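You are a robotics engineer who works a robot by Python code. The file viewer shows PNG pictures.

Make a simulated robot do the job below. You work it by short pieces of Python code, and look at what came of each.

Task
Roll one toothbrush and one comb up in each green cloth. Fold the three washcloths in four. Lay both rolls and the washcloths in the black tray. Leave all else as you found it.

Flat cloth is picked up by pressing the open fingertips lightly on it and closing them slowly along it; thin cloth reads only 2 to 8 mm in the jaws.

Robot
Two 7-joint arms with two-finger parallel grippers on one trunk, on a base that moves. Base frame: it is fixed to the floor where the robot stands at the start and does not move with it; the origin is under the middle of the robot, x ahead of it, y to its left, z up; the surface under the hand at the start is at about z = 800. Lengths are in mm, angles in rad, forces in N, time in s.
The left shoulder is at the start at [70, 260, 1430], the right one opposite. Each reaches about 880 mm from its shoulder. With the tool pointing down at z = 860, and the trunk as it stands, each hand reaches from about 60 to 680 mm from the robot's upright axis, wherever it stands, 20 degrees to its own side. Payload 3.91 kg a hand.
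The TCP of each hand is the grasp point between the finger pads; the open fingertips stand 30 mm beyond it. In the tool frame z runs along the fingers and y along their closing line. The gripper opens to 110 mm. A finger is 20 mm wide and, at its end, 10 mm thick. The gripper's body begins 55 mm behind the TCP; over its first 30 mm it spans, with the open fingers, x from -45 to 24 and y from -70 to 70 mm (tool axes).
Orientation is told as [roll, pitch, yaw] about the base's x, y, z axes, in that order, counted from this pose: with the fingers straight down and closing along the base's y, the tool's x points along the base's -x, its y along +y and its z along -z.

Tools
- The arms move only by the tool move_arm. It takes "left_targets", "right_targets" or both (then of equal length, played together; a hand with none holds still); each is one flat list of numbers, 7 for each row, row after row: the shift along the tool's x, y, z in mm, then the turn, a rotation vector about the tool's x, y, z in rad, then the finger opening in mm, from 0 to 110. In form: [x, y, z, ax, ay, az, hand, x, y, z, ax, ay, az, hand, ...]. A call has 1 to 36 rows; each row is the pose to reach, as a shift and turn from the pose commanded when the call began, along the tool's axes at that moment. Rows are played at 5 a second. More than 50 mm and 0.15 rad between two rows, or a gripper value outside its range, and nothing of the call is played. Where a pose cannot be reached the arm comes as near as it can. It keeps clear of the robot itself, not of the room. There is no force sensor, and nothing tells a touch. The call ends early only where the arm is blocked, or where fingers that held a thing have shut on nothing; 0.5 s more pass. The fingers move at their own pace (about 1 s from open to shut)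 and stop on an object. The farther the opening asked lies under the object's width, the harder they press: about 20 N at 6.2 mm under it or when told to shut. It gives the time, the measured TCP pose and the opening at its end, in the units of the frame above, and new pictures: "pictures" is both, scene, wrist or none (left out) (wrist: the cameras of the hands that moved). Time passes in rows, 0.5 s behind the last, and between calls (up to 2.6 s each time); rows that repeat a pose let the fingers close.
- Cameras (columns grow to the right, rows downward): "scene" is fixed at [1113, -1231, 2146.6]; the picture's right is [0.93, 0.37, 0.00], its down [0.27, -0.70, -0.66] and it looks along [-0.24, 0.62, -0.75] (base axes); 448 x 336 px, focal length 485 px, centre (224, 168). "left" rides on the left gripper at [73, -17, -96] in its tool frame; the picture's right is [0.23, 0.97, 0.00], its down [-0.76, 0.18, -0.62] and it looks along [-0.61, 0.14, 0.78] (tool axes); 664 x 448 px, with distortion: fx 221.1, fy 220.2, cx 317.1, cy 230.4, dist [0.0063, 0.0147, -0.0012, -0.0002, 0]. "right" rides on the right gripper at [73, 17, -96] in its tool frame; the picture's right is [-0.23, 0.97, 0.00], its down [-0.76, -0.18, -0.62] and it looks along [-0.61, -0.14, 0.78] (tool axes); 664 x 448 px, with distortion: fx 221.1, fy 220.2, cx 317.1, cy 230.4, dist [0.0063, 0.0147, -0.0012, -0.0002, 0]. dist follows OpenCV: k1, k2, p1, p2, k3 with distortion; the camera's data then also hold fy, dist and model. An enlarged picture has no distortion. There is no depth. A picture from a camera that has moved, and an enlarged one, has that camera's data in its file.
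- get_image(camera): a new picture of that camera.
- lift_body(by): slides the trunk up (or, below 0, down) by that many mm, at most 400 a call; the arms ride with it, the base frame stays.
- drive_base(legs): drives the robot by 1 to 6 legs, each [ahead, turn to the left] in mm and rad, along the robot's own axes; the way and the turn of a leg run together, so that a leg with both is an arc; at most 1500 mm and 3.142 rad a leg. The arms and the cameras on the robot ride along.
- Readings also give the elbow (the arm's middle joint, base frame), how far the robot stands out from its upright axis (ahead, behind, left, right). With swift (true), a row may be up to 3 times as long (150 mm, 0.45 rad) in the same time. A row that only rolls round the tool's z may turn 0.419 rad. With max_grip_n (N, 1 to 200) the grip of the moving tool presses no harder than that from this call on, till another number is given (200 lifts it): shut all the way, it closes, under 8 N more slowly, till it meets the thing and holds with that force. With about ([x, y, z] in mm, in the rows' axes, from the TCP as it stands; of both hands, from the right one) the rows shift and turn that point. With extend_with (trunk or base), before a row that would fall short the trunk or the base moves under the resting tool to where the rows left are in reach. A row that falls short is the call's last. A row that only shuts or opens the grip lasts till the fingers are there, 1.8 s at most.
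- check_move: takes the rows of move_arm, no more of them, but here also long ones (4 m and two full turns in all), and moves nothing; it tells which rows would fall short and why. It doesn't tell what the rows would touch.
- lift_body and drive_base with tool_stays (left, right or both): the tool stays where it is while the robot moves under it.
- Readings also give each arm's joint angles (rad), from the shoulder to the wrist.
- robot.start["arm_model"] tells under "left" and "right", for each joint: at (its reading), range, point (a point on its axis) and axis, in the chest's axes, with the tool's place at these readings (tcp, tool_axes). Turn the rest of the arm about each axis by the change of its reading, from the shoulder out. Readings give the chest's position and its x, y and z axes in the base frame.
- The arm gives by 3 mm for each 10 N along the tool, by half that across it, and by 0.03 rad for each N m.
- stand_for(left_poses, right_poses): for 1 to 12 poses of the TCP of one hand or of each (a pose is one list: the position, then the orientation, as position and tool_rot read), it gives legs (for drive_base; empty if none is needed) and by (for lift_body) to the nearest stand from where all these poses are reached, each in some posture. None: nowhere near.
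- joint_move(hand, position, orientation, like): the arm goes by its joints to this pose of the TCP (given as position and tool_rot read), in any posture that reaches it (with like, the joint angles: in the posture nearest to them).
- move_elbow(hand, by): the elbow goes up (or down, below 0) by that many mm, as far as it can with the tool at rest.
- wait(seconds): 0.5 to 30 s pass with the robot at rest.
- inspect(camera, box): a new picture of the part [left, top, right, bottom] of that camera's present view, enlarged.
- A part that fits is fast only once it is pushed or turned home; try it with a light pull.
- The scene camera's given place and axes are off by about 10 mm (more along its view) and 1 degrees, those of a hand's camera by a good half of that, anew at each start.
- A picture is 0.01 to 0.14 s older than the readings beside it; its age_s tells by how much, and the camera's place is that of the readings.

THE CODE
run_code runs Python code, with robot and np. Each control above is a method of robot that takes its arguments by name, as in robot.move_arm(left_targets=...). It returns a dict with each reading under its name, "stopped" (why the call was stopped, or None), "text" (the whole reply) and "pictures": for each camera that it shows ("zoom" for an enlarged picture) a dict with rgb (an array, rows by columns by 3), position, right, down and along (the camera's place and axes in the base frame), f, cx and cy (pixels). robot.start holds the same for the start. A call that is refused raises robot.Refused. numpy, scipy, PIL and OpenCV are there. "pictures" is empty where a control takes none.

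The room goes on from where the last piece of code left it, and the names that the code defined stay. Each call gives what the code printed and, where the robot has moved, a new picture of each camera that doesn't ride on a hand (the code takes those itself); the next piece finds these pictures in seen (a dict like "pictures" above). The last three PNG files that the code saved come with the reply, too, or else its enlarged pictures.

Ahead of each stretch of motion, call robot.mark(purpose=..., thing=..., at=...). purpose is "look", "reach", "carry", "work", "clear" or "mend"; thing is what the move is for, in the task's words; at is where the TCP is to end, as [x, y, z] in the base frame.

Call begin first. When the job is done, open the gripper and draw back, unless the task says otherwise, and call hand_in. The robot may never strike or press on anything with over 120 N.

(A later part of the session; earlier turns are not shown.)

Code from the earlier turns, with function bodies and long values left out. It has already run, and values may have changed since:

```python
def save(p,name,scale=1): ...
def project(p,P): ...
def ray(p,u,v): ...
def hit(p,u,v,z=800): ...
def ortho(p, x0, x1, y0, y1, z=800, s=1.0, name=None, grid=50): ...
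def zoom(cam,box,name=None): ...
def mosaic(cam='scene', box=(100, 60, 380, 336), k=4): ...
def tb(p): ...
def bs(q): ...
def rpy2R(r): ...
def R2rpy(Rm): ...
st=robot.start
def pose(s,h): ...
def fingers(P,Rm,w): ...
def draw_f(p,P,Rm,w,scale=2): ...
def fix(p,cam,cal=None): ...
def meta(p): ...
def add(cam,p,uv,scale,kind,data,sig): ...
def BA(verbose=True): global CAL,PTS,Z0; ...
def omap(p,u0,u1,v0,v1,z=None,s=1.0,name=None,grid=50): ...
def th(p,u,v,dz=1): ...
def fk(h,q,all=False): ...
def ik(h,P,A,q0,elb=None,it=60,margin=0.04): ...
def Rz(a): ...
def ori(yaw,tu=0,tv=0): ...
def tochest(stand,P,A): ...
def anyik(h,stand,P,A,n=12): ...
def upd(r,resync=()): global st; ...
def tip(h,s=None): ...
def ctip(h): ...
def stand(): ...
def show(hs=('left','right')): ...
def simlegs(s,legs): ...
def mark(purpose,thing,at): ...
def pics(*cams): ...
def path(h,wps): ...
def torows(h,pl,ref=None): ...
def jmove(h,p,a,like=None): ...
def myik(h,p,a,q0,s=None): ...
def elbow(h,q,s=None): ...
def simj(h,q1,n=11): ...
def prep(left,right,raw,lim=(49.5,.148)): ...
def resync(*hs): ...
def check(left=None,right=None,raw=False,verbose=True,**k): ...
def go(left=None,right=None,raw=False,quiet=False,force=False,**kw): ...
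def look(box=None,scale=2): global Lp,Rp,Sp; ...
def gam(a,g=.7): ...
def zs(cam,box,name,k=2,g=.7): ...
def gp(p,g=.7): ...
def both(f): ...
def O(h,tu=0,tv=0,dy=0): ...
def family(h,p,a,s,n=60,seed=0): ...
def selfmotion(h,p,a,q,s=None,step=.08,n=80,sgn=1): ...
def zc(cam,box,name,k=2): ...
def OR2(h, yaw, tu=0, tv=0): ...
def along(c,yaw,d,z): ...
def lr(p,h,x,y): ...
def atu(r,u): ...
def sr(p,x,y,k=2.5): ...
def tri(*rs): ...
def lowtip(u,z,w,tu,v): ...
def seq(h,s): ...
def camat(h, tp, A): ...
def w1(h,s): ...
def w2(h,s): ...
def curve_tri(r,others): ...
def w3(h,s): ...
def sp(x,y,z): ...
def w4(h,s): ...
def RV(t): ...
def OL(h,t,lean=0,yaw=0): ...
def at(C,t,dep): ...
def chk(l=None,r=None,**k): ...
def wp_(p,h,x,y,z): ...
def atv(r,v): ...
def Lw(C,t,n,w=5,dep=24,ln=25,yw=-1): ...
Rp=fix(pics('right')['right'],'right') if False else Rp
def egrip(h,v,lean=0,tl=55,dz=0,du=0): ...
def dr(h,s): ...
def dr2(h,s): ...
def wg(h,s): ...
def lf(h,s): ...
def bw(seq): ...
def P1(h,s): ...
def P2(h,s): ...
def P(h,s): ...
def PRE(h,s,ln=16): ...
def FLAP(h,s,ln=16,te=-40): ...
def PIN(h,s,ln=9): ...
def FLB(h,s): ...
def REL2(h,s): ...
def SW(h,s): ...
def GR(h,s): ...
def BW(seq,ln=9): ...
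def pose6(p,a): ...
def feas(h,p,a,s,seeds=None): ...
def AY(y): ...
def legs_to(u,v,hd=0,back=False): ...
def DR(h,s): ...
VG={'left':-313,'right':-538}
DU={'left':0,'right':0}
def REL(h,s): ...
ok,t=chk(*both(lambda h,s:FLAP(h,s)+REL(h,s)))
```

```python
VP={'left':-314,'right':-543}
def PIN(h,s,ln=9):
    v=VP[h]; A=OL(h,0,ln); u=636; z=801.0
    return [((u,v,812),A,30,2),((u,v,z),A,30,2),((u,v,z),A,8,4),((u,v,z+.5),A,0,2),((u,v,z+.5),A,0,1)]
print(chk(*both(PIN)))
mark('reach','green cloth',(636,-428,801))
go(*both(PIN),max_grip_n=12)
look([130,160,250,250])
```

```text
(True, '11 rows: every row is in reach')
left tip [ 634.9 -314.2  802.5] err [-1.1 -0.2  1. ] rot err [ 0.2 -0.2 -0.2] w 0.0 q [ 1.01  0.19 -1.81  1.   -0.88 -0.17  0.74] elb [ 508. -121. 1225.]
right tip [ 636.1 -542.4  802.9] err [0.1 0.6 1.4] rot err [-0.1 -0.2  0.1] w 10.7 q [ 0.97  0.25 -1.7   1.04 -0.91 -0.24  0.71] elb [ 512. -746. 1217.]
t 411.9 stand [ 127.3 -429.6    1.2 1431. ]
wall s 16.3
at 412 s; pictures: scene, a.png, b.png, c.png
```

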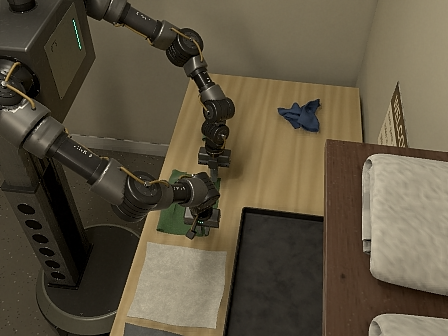

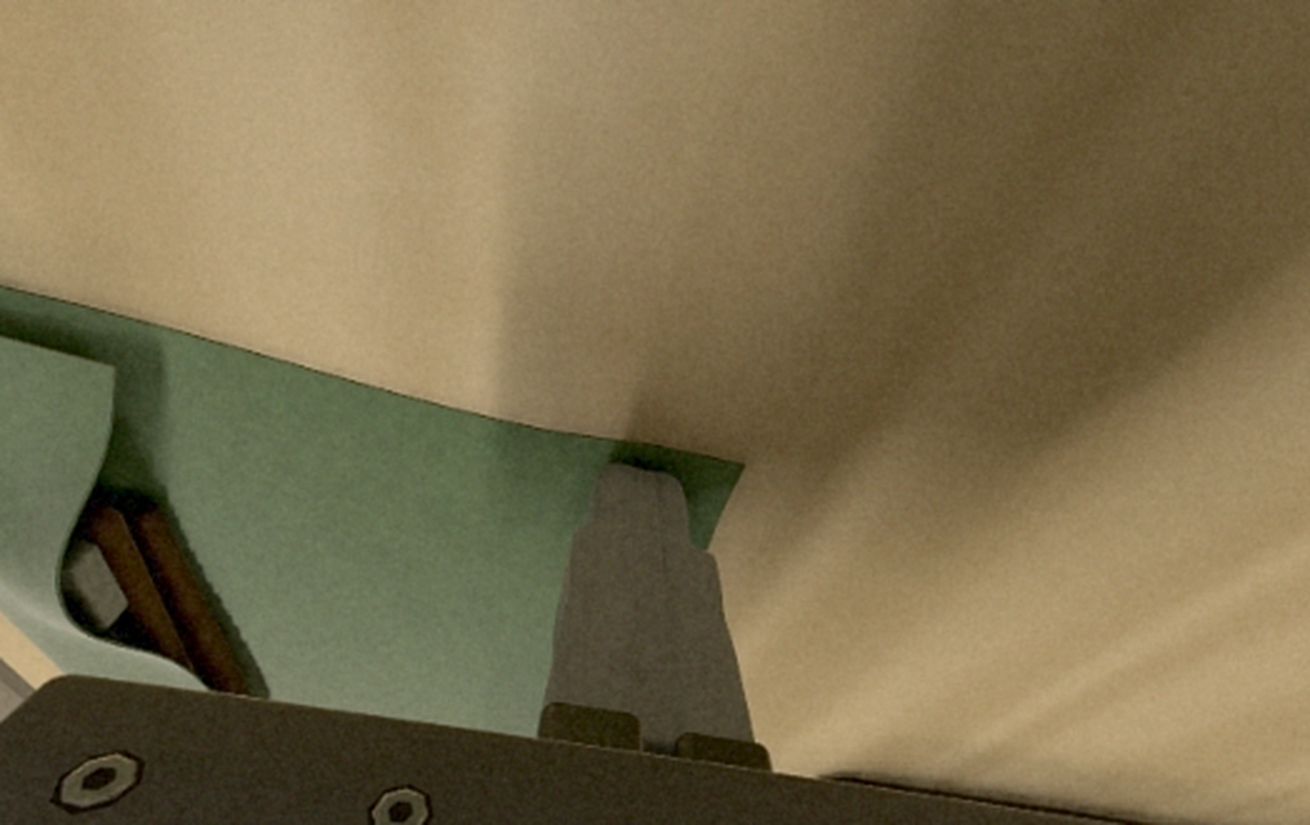

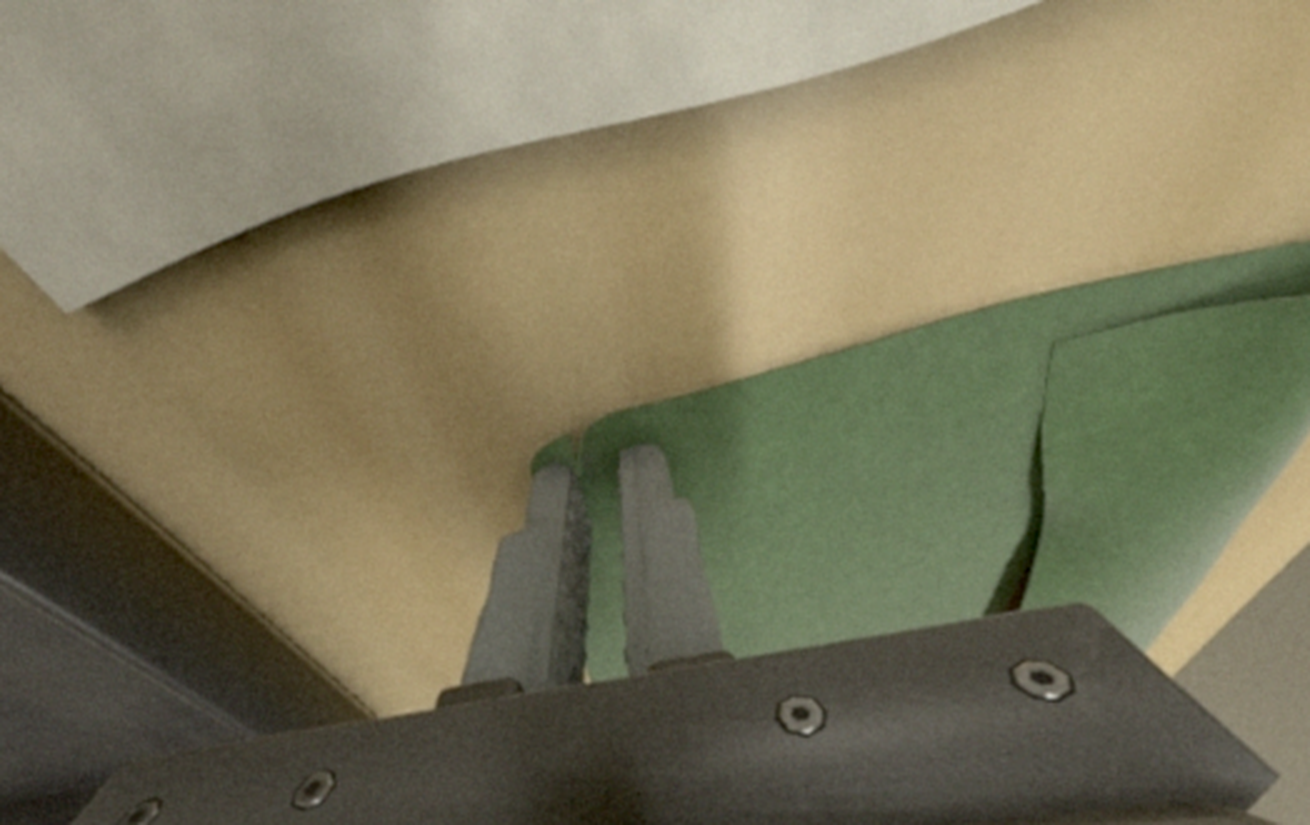

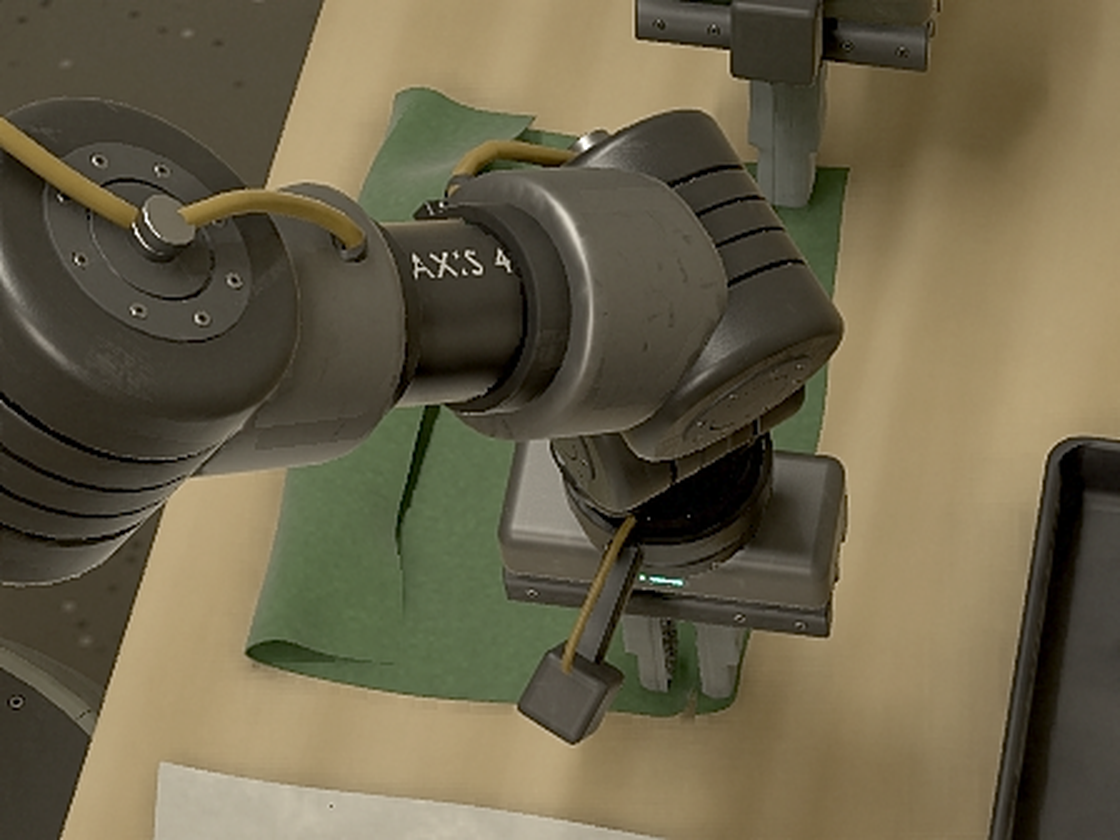

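```python
zc('right',[270,145,345,215],'b.png',1.6); zc('scene',[195,222,218,241],'c.png',2)
print('far L',[wp_(Lp,'left',*p,801) for p in [(745,464),(712,545)]],wp_(Lp,'left',560,430,801))
```

```text
far L [array([ 656.3, -295.7,  801. ]), array([ 657.7, -321.5,  801. ])] [ 614.3 -297.1  801. ]
at 412 s; pictures: b.png, c.png
```

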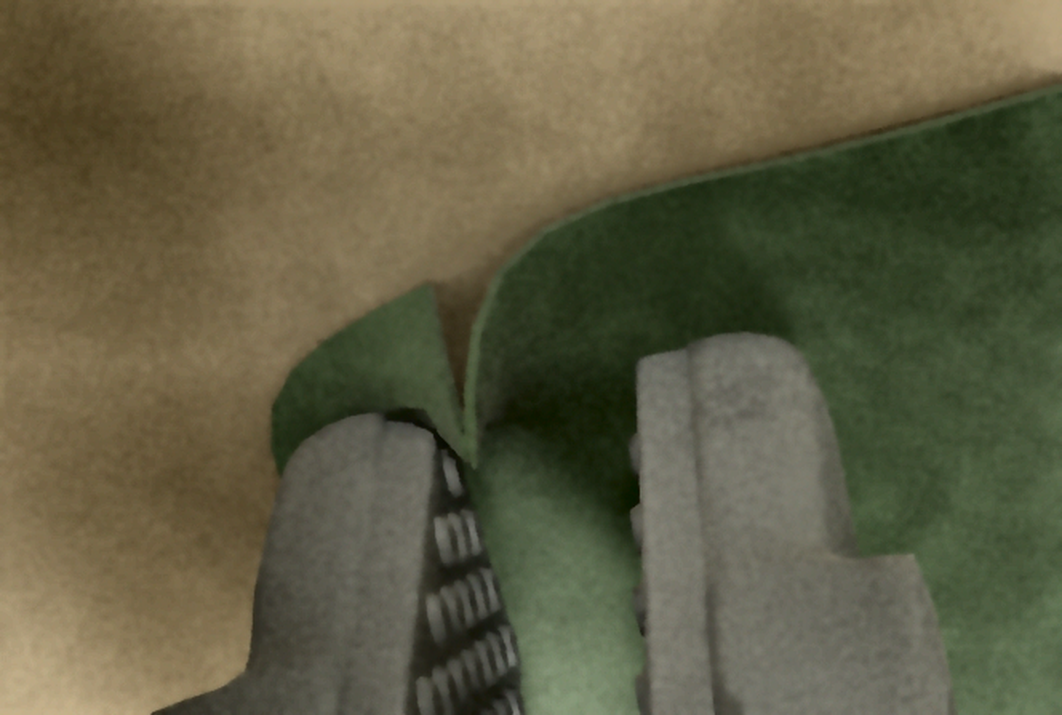

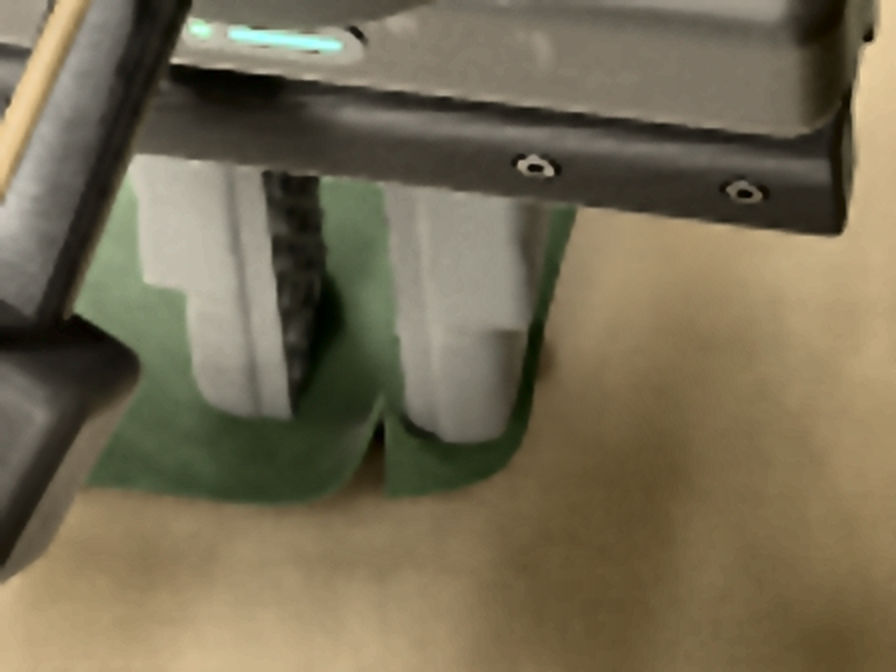

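```python
VP={'left':-317,'right':-540}
def UP(h,s):
    return [((635,VP[h],809),OL(h,0,8),14,1),((631,VP[h],811),OL(h,0,5),38,3)]
mark('mend','green cloth',(631,-428,801))
go(*both(UP),max_grip_n=20)
look([130,160,250,250])
```

```text
left tip [ 630.4 -316.9  810.2] err [-0.6  0.1 -0.8] rot err [ 0.1 -0.  -0.2] w 38.5 q [ 1.03  0.16 -1.81  1.02 -0.95 -0.23  0.8 ] elb [ 513. -132. 1230.]
right tip [ 631.2 -539.4  810.9] err [ 0.2  0.6 -0.1] rot err [-0.1  0.1  0.1] w 37.7 q [ 0.99  0.22 -1.71  1.06 -0.99 -0.3   0.78] elb [ 516. -733. 1222.]
t 414.0 stand [ 128.1 -429.5    1.2 1430.9]
wall s 6.2
at 414 s; pictures: scene, a.png, b.png, c.png
```

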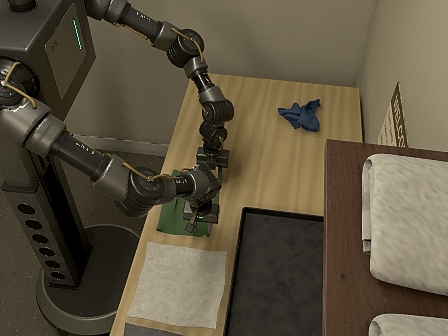

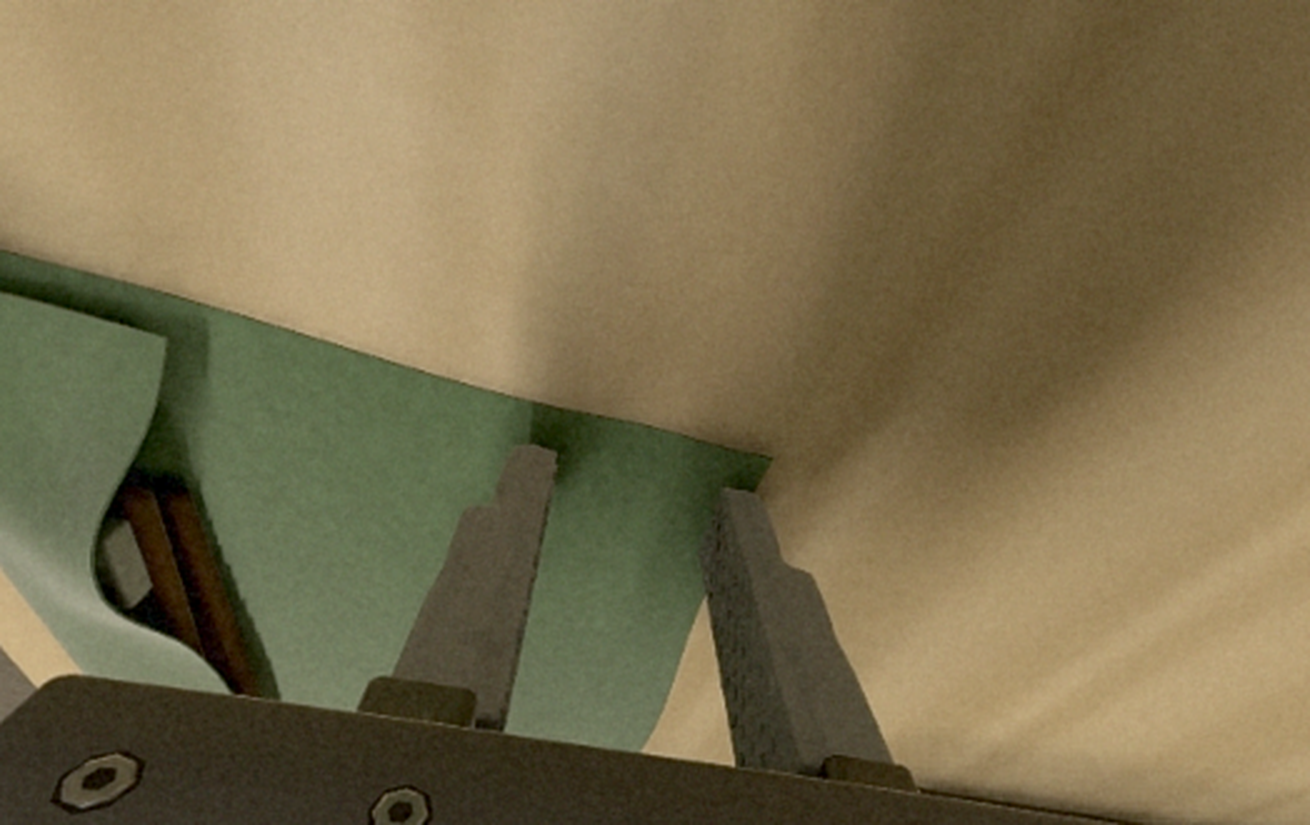

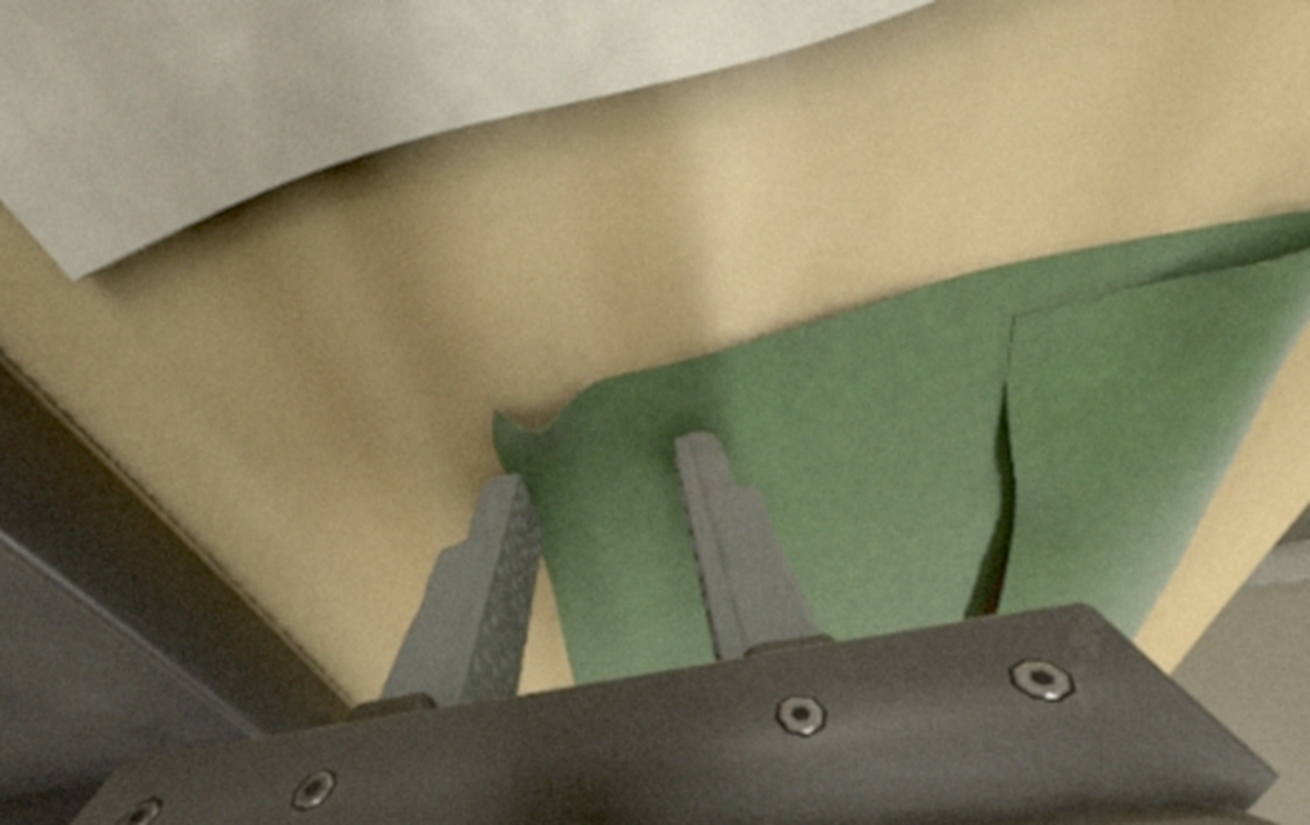

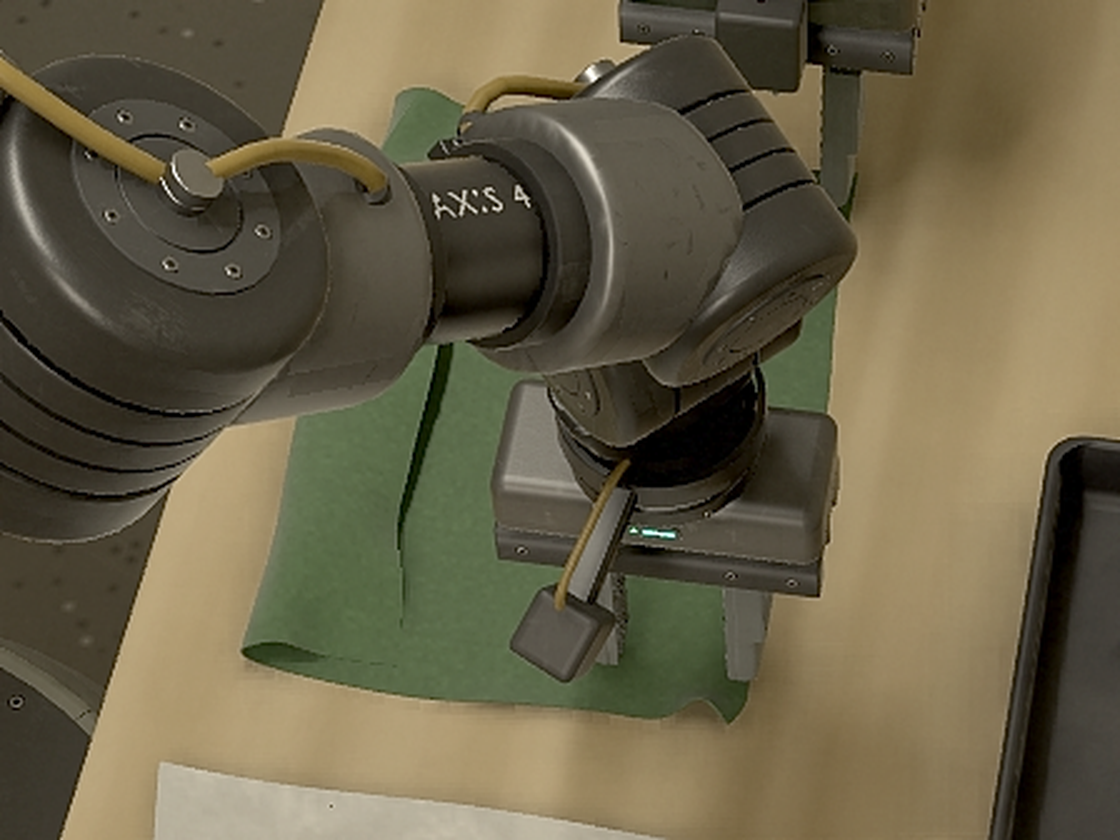

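```python
print(wp_(Lp,'left',773,459,801),wp_(Rp,'right',497,410,801),wp_(Rp,'right',545,570,801))
UP_={'left':631,'right':629}
def PIN(h,s):
    v=VP[h]; A=OL(h,0,5); u=UP_[h]; z=799.2
    return [((u,v,z),A,38,2),((u,v,z),A,10,7),((u,v,z+1.5),A,0,2),((u,v,z+2.5),A,0,1)]
go(*both(PIN),max_grip_n=20)
look([130,160,250,250])
```

```text
[ 661.1 -300.1  801. ] [ 652.7 -561.7  801. ] [ 657.9 -507.9  801. ]
left tip [ 630.5 -317.3  801.8] err [-0.5 -0.3  0.1] rot err [ 0.  -0.1 -0.2] w 2.6 q [ 1.02  0.14 -1.81  0.98 -0.93 -0.22  0.78] elb [ 510. -137. 1225.]
right tip [ 628.6 -539.4  802.2] err [-0.4  0.6  0.5] rot err [-0.  -0.2  0.2] w 2.1 q [ 0.98  0.21 -1.71  1.04 -0.96 -0.3   0.76] elb [ 513. -732. 1216.]
t 423.2 stand [ 127.2 -429.4    1.2 1430.9]
wall s 30.9
at 423 s; pictures: scene, a.png, b.png, c.png
```

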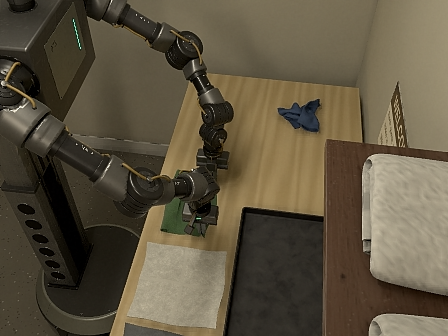

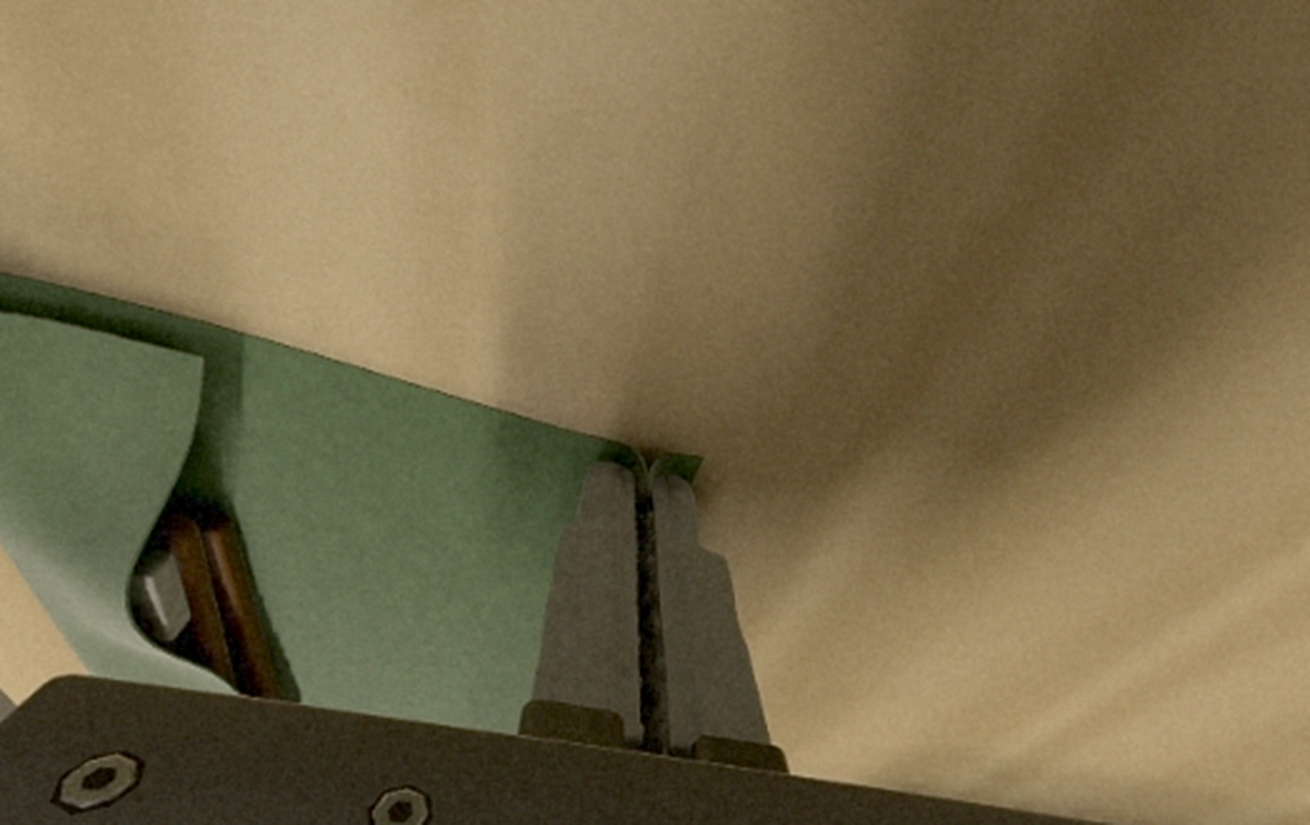

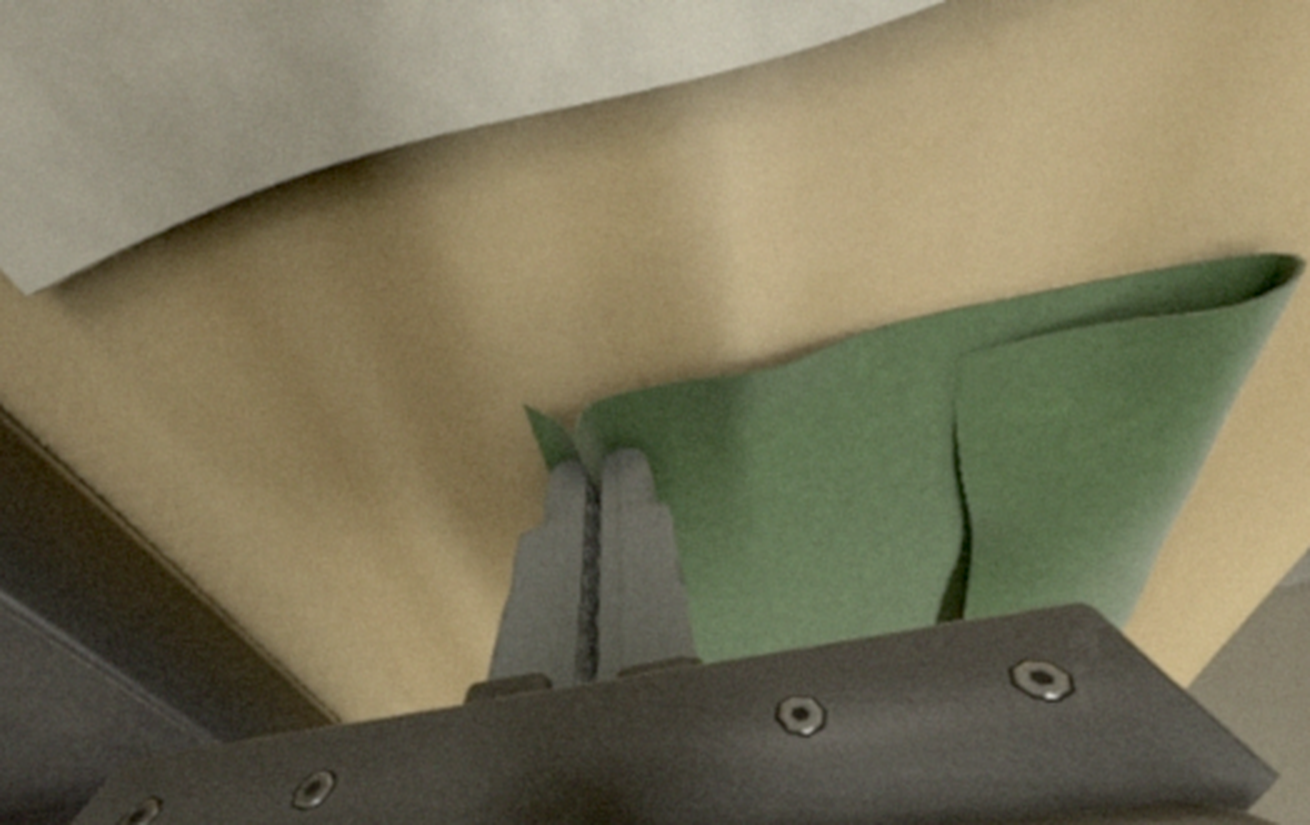

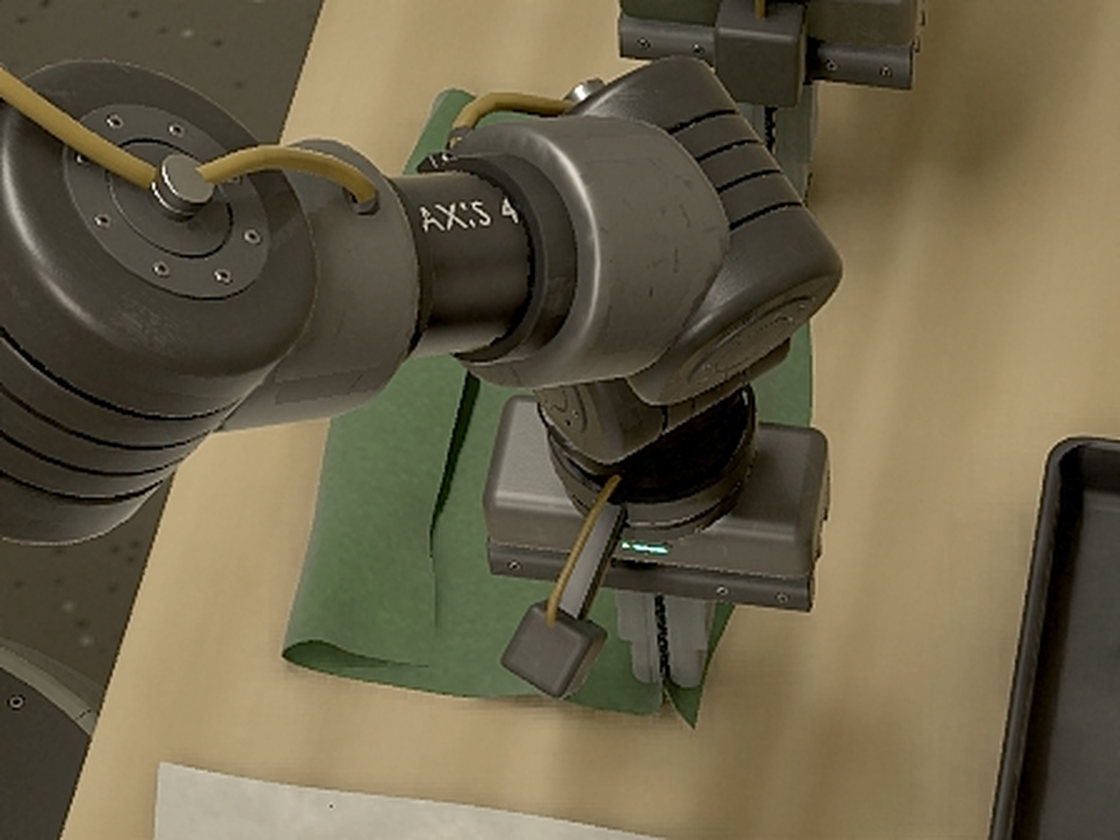

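```python
print('A edge',wp_(Lp,'left',203,357,806),wp_(Rp,'right',960,355,803),'comb',wp_(Lp,'left',228,520,809.5),'rear',sp(283,655,806))
DB={'left':1.5,'right':-1.5}
def FLB(h,s):
    v=VP[h]
    return [((u+DB[h],v,z),OL(h,t,ln),0,n) for u,z,t,ln,n in [(629,812,3,6,2),(620,840,14,10,2),(592,869,28,15,3),(548,884,42,16,3),(508,872,50,16,2),(488,849,52,16,2),(481,829,52,16,2)]]
print(chk(*both(FLB)))
mark('work','green cloth',(481,-428,829))
go(*both(FLB))
look([130,160,250,250])
```

```text
A edge [ 540.9 -298.7  806. ] [ 545.6 -554.2  803. ] comb [ 537.8 -337.2  809.5] rear [ 492.2 -560.7  806. ]
(True, '16 rows: every row is in reach')
left tip [ 482.5 -316.7  828.4] err [ 0.   0.3 -0.6] rot err [-0.   0.1 -0.1] w 2.3 q [ 0.4   0.46 -2.05  1.64  1.15 -0.7  -0.68] elb [ 314.  -22. 1102.]
right tip [ 478.8 -540.   828.9] err [-0.7 -0.  -0.1] rot err [ 0.1  0.1 -0.1] w 2.1 q [ 0.36  0.47 -2.02  1.65  1.2  -0.69 -0.71] elb [ 316. -834. 1098.]
t 426.8 stand [ 127.9 -429.4    1.2 1430.2]
wall s 13.3
at 427 s; pictures: scene, a.png, b.png, c.png
```

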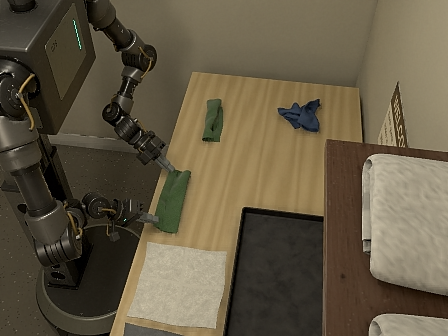

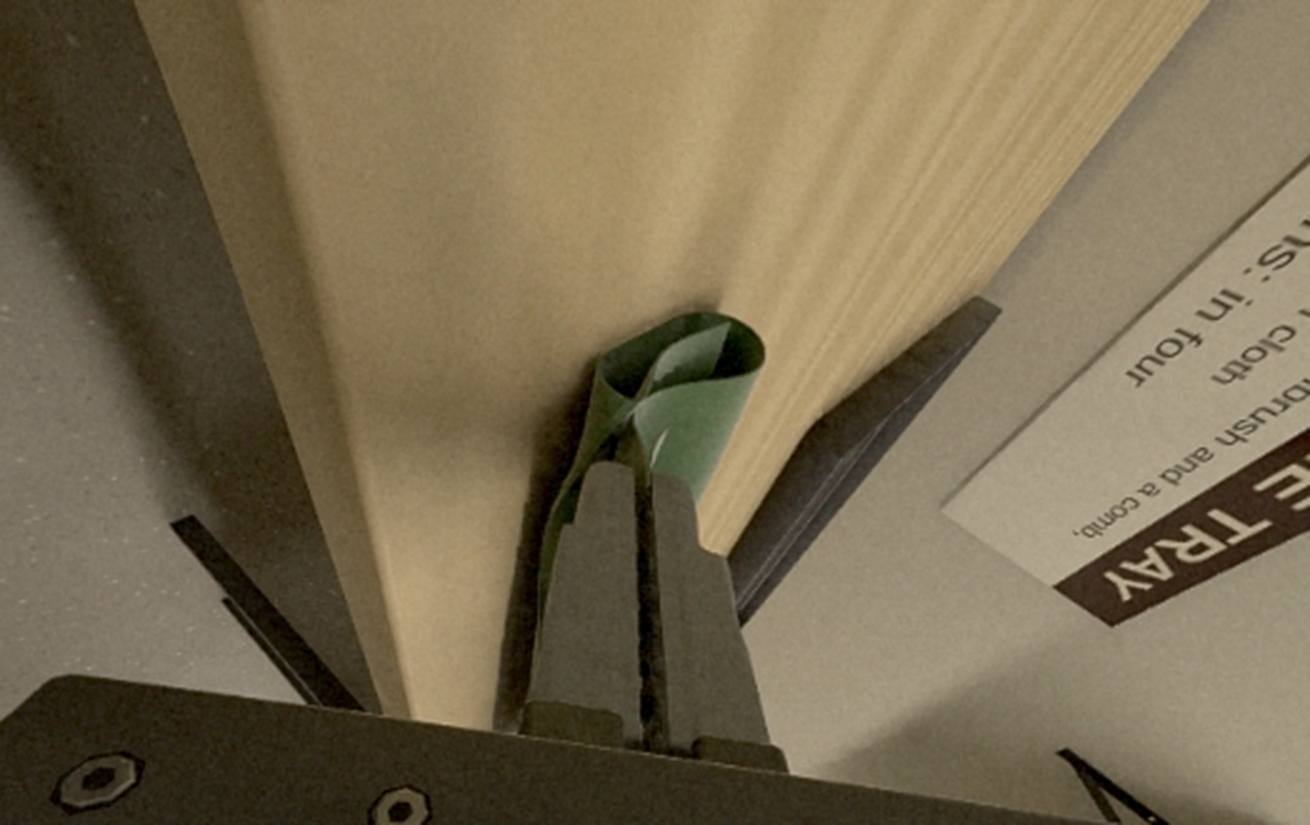

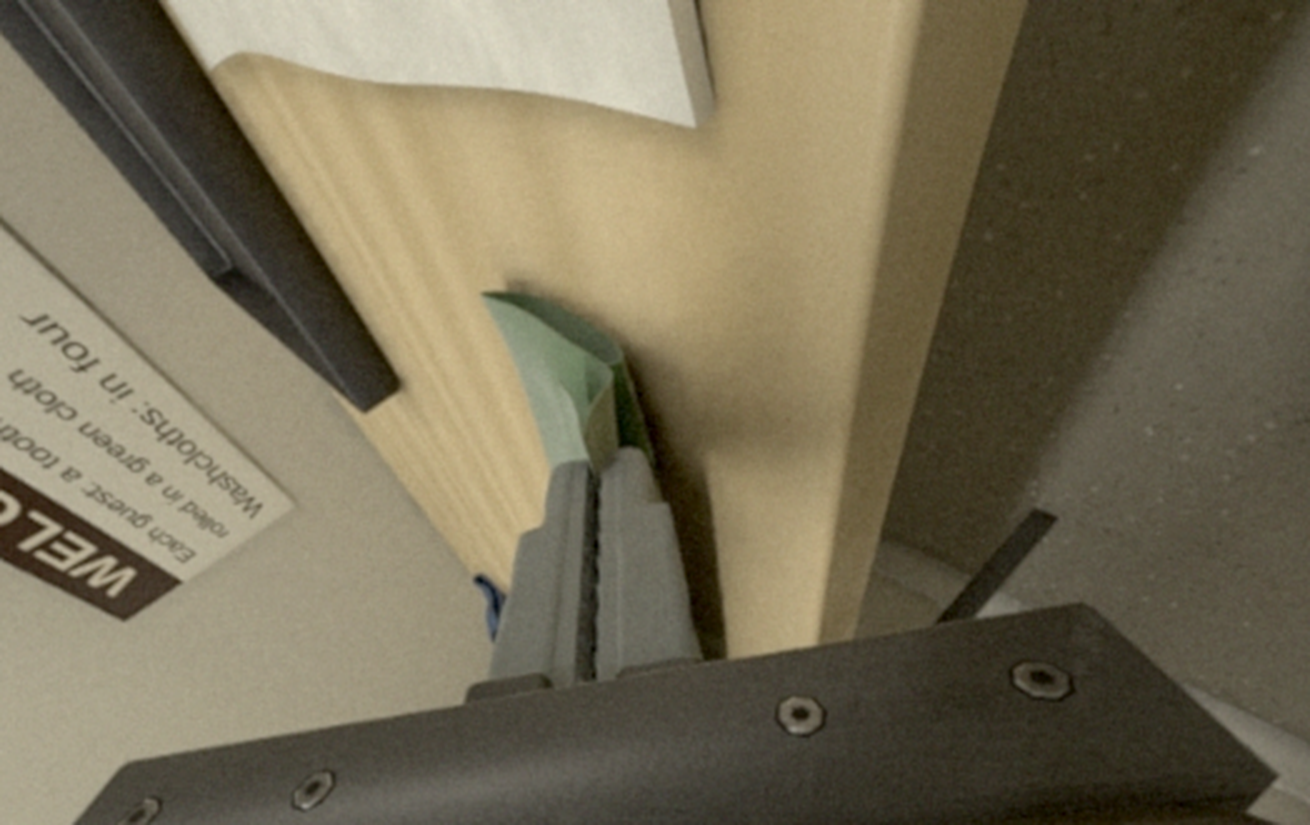

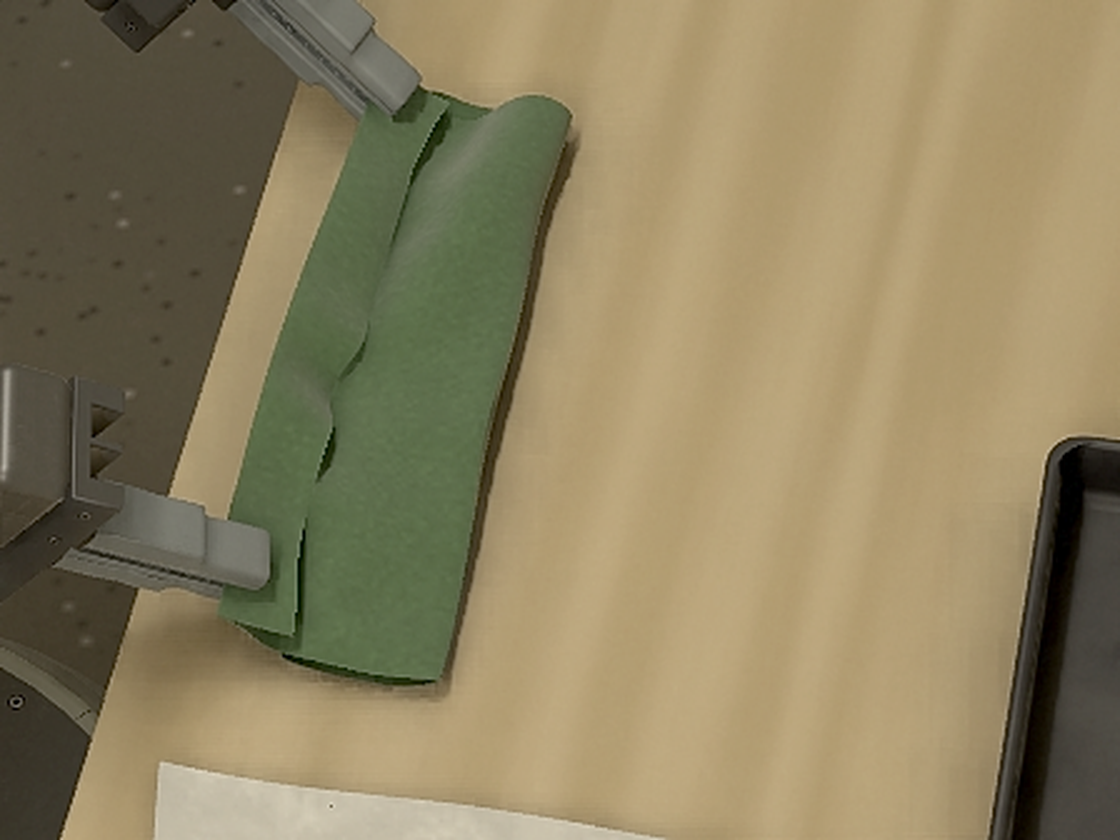

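```python
VS={'left':-375,'right':-478}
def REL2(h,s):
    v=VP[h]; d=DB[h]
    return [((484+d,v,834),OL(h,52,16),22,2),((477+d,v,837),OL(h,52,16),26,1),((455+d,v,848),OL(h,48,16),30,2),((470,v-s*15,875),OL(h,30,14),50,3),((520,VS[h],862),OL(h,4,11),70,4)]
print(chk(*both(REL2)))
mark('clear','green cloth',(520,-428,862))
go(*both(REL2))
look([130,160,250,250])
```

```text
(True, '12 rows: every row is in reach')
left tip [ 519.9 -374.7  861.5] err [-0.1  0.3 -0.5] rot err [-0.3 -0.   0.2] w 70.2 q [ 0.56  0.25 -1.04  1.58 -1.4  -0.91  0.84] elb [ 402.  -98. 1122.]
right tip [ 519.8 -478.   861.6] err [-0.2  0.  -0.4] rot err [ 0.2  0.1 -0.2] w 70.2 q [ 0.5   0.24 -0.94  1.59 -1.45 -0.97  0.84] elb [ 399. -750. 1111.]
t 430.1 stand [ 128.2 -429.6    1.2 1430.2]
wall s 7.9
at 430 s; pictures: scene, a.png, b.png, c.png
```

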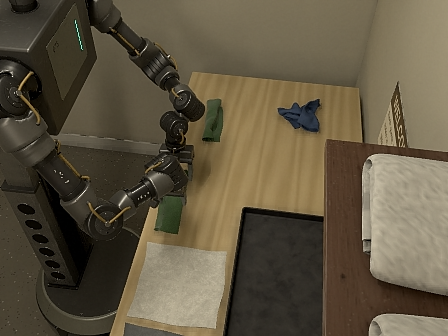

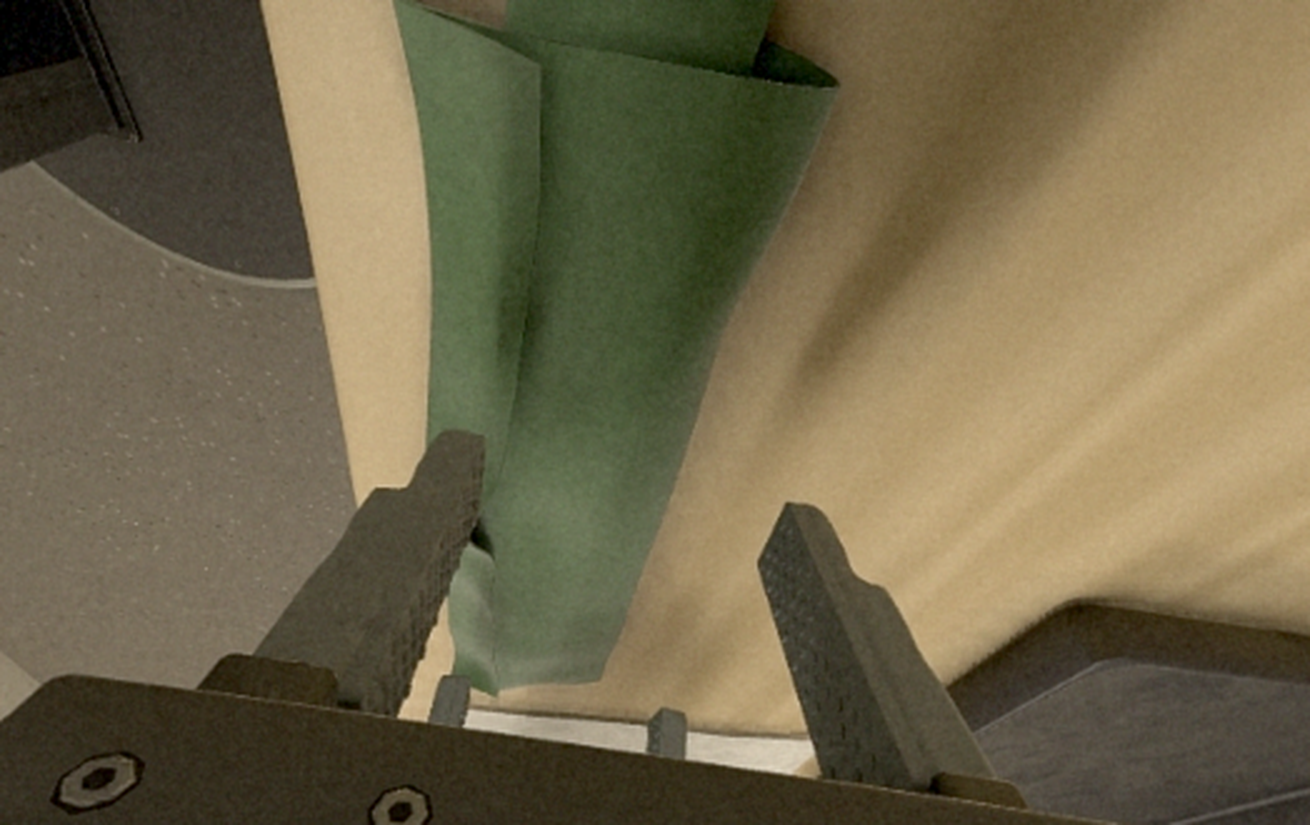

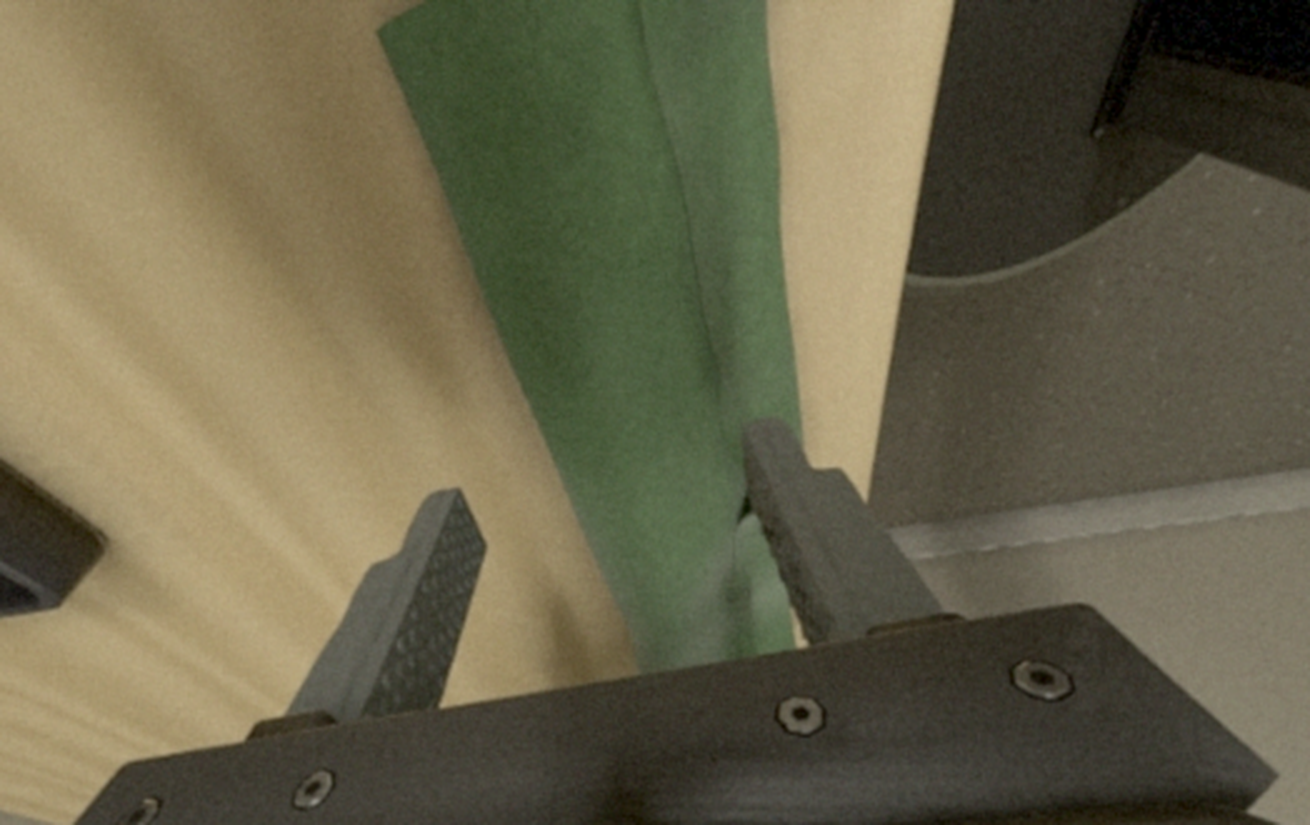

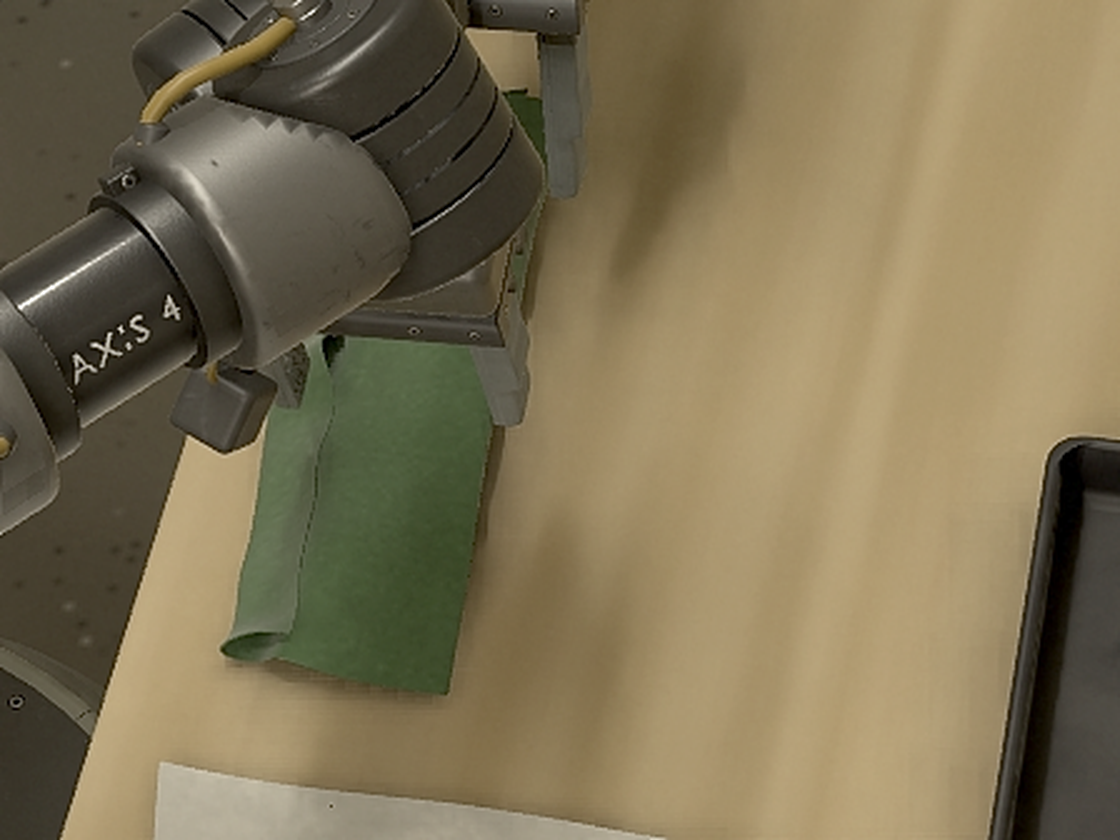

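```python
Le=[(541,65),(540,180),(530,290),(517,380),(503,460),(492,555),(495,620),(497,693)]
Re=[(640,10),(662,110),(688,220),(705,320),(722,400),(740,460)]
Se=[(333,385),(330,420),(318,465),(315,500),(304,550),(298,600),(292,632)]
Lr=[lr(Lp,'left',*p) for p in Le]; Rr=[lr(Rp,'right',*p) for p in Re]; Sr_=[sr(Sp,*p) for p in Se]
for r in Rr: print('R',curve_tri(r,Sr_))
for r in Lr[-3:]: print('L',curve_tri(r,Sr_))
for z in (812,820): print(z,[wp_(Lp,'left',*p,z) for p in Le[:6]])
print('crease',[wp_(Lp,'left',*p,804) for p in [(395,5),(420,130),(430,270),(428,430),(450,620)]],[wp_(Rp,'right',*p,804) for p in [(767,10),(780,200),(800,420)]])
print('front',[wp_(Lp,'left',*p,812) for p in [(837,85),(730,320),(680,470),(602,680)]],[wp_(Rp,'right',*p,808) for p in [(378,33),(480,290),(560,470)]])
zc('left',[200,0,420,240],'a.png',1.8);zc('right',[220,0,440,240],'b.png',1.8);
```

```text
R (array([ 494.4, -554.8,  812.4]), [0.3, 0.3])
R (array([ 492.3, -538.3,  806.7]), [0.0, 0.0])
R (array([ 489.2, -515.1,  805.3]), [0.0, 0.0])
R (array([ 487.6, -488.4,  805.8]), [0.1, 0.1])
R (array([ 484.8, -459.1,  803.5]), [0.2, 0.2])
R (array([ 480.9, -433.2,  802. ]), [1.9, 1.9])
L (array([ 481.6, -494.5,  777.3]), [0.5, 0.5])
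L (array([ 488.4, -486.6,  820.8]), [0.9, 0.9])
L (array([ 494. , -504.7,  845.8]), [1.5, 1.5])
812 [array([ 485.9, -307.8,  812. ]), array([ 487.7, -326.3,  812. ]), array([ 487.9, -350.2,  812. ]), array([ 486.7, -376.2,  812. ]), array([ 484.7, -406.4,  812. ]), array([ 483.5, -454.9,  812. ])]
820 [array([ 486.3, -306.6,  820. ]), array([ 488.1, -324.1,  820. ]), array([ 488.2, -346.7,  820. ]), array([ 487.1, -371.3,  820. ]), array([ 485.2, -399.9,  820. ]), array([ 484.1, -445.7,  820. ])]
crease [array([ 457.2, -307.4,  804. ]), array([ 460.6, -325.4,  804. ]), array([ 461.6, -354.5,  804. ]), array([ 459.2, -405.8,  804. ]), array([ 465.6, -515.8,  804. ])] [array([ 468.5, -548.1,  804. ]), array([ 465.7, -513.7,  804. ]), array([ 459.2, -445.4,  804. ])]
front [array([ 544.2, -297.9,  812. ]), array([ 540.9, -346.4,  812. ]), array([ 543.5, -398. ,  812. ]), array([ 546.4, -544.6,  812. ])] [array([ 548. , -563.2,  808. ]), array([ 548.6, -511.8,  808. ]), array([ 546.1, -445.7,  808. ])]
at 430 s; pictures: a.png, b.png
```

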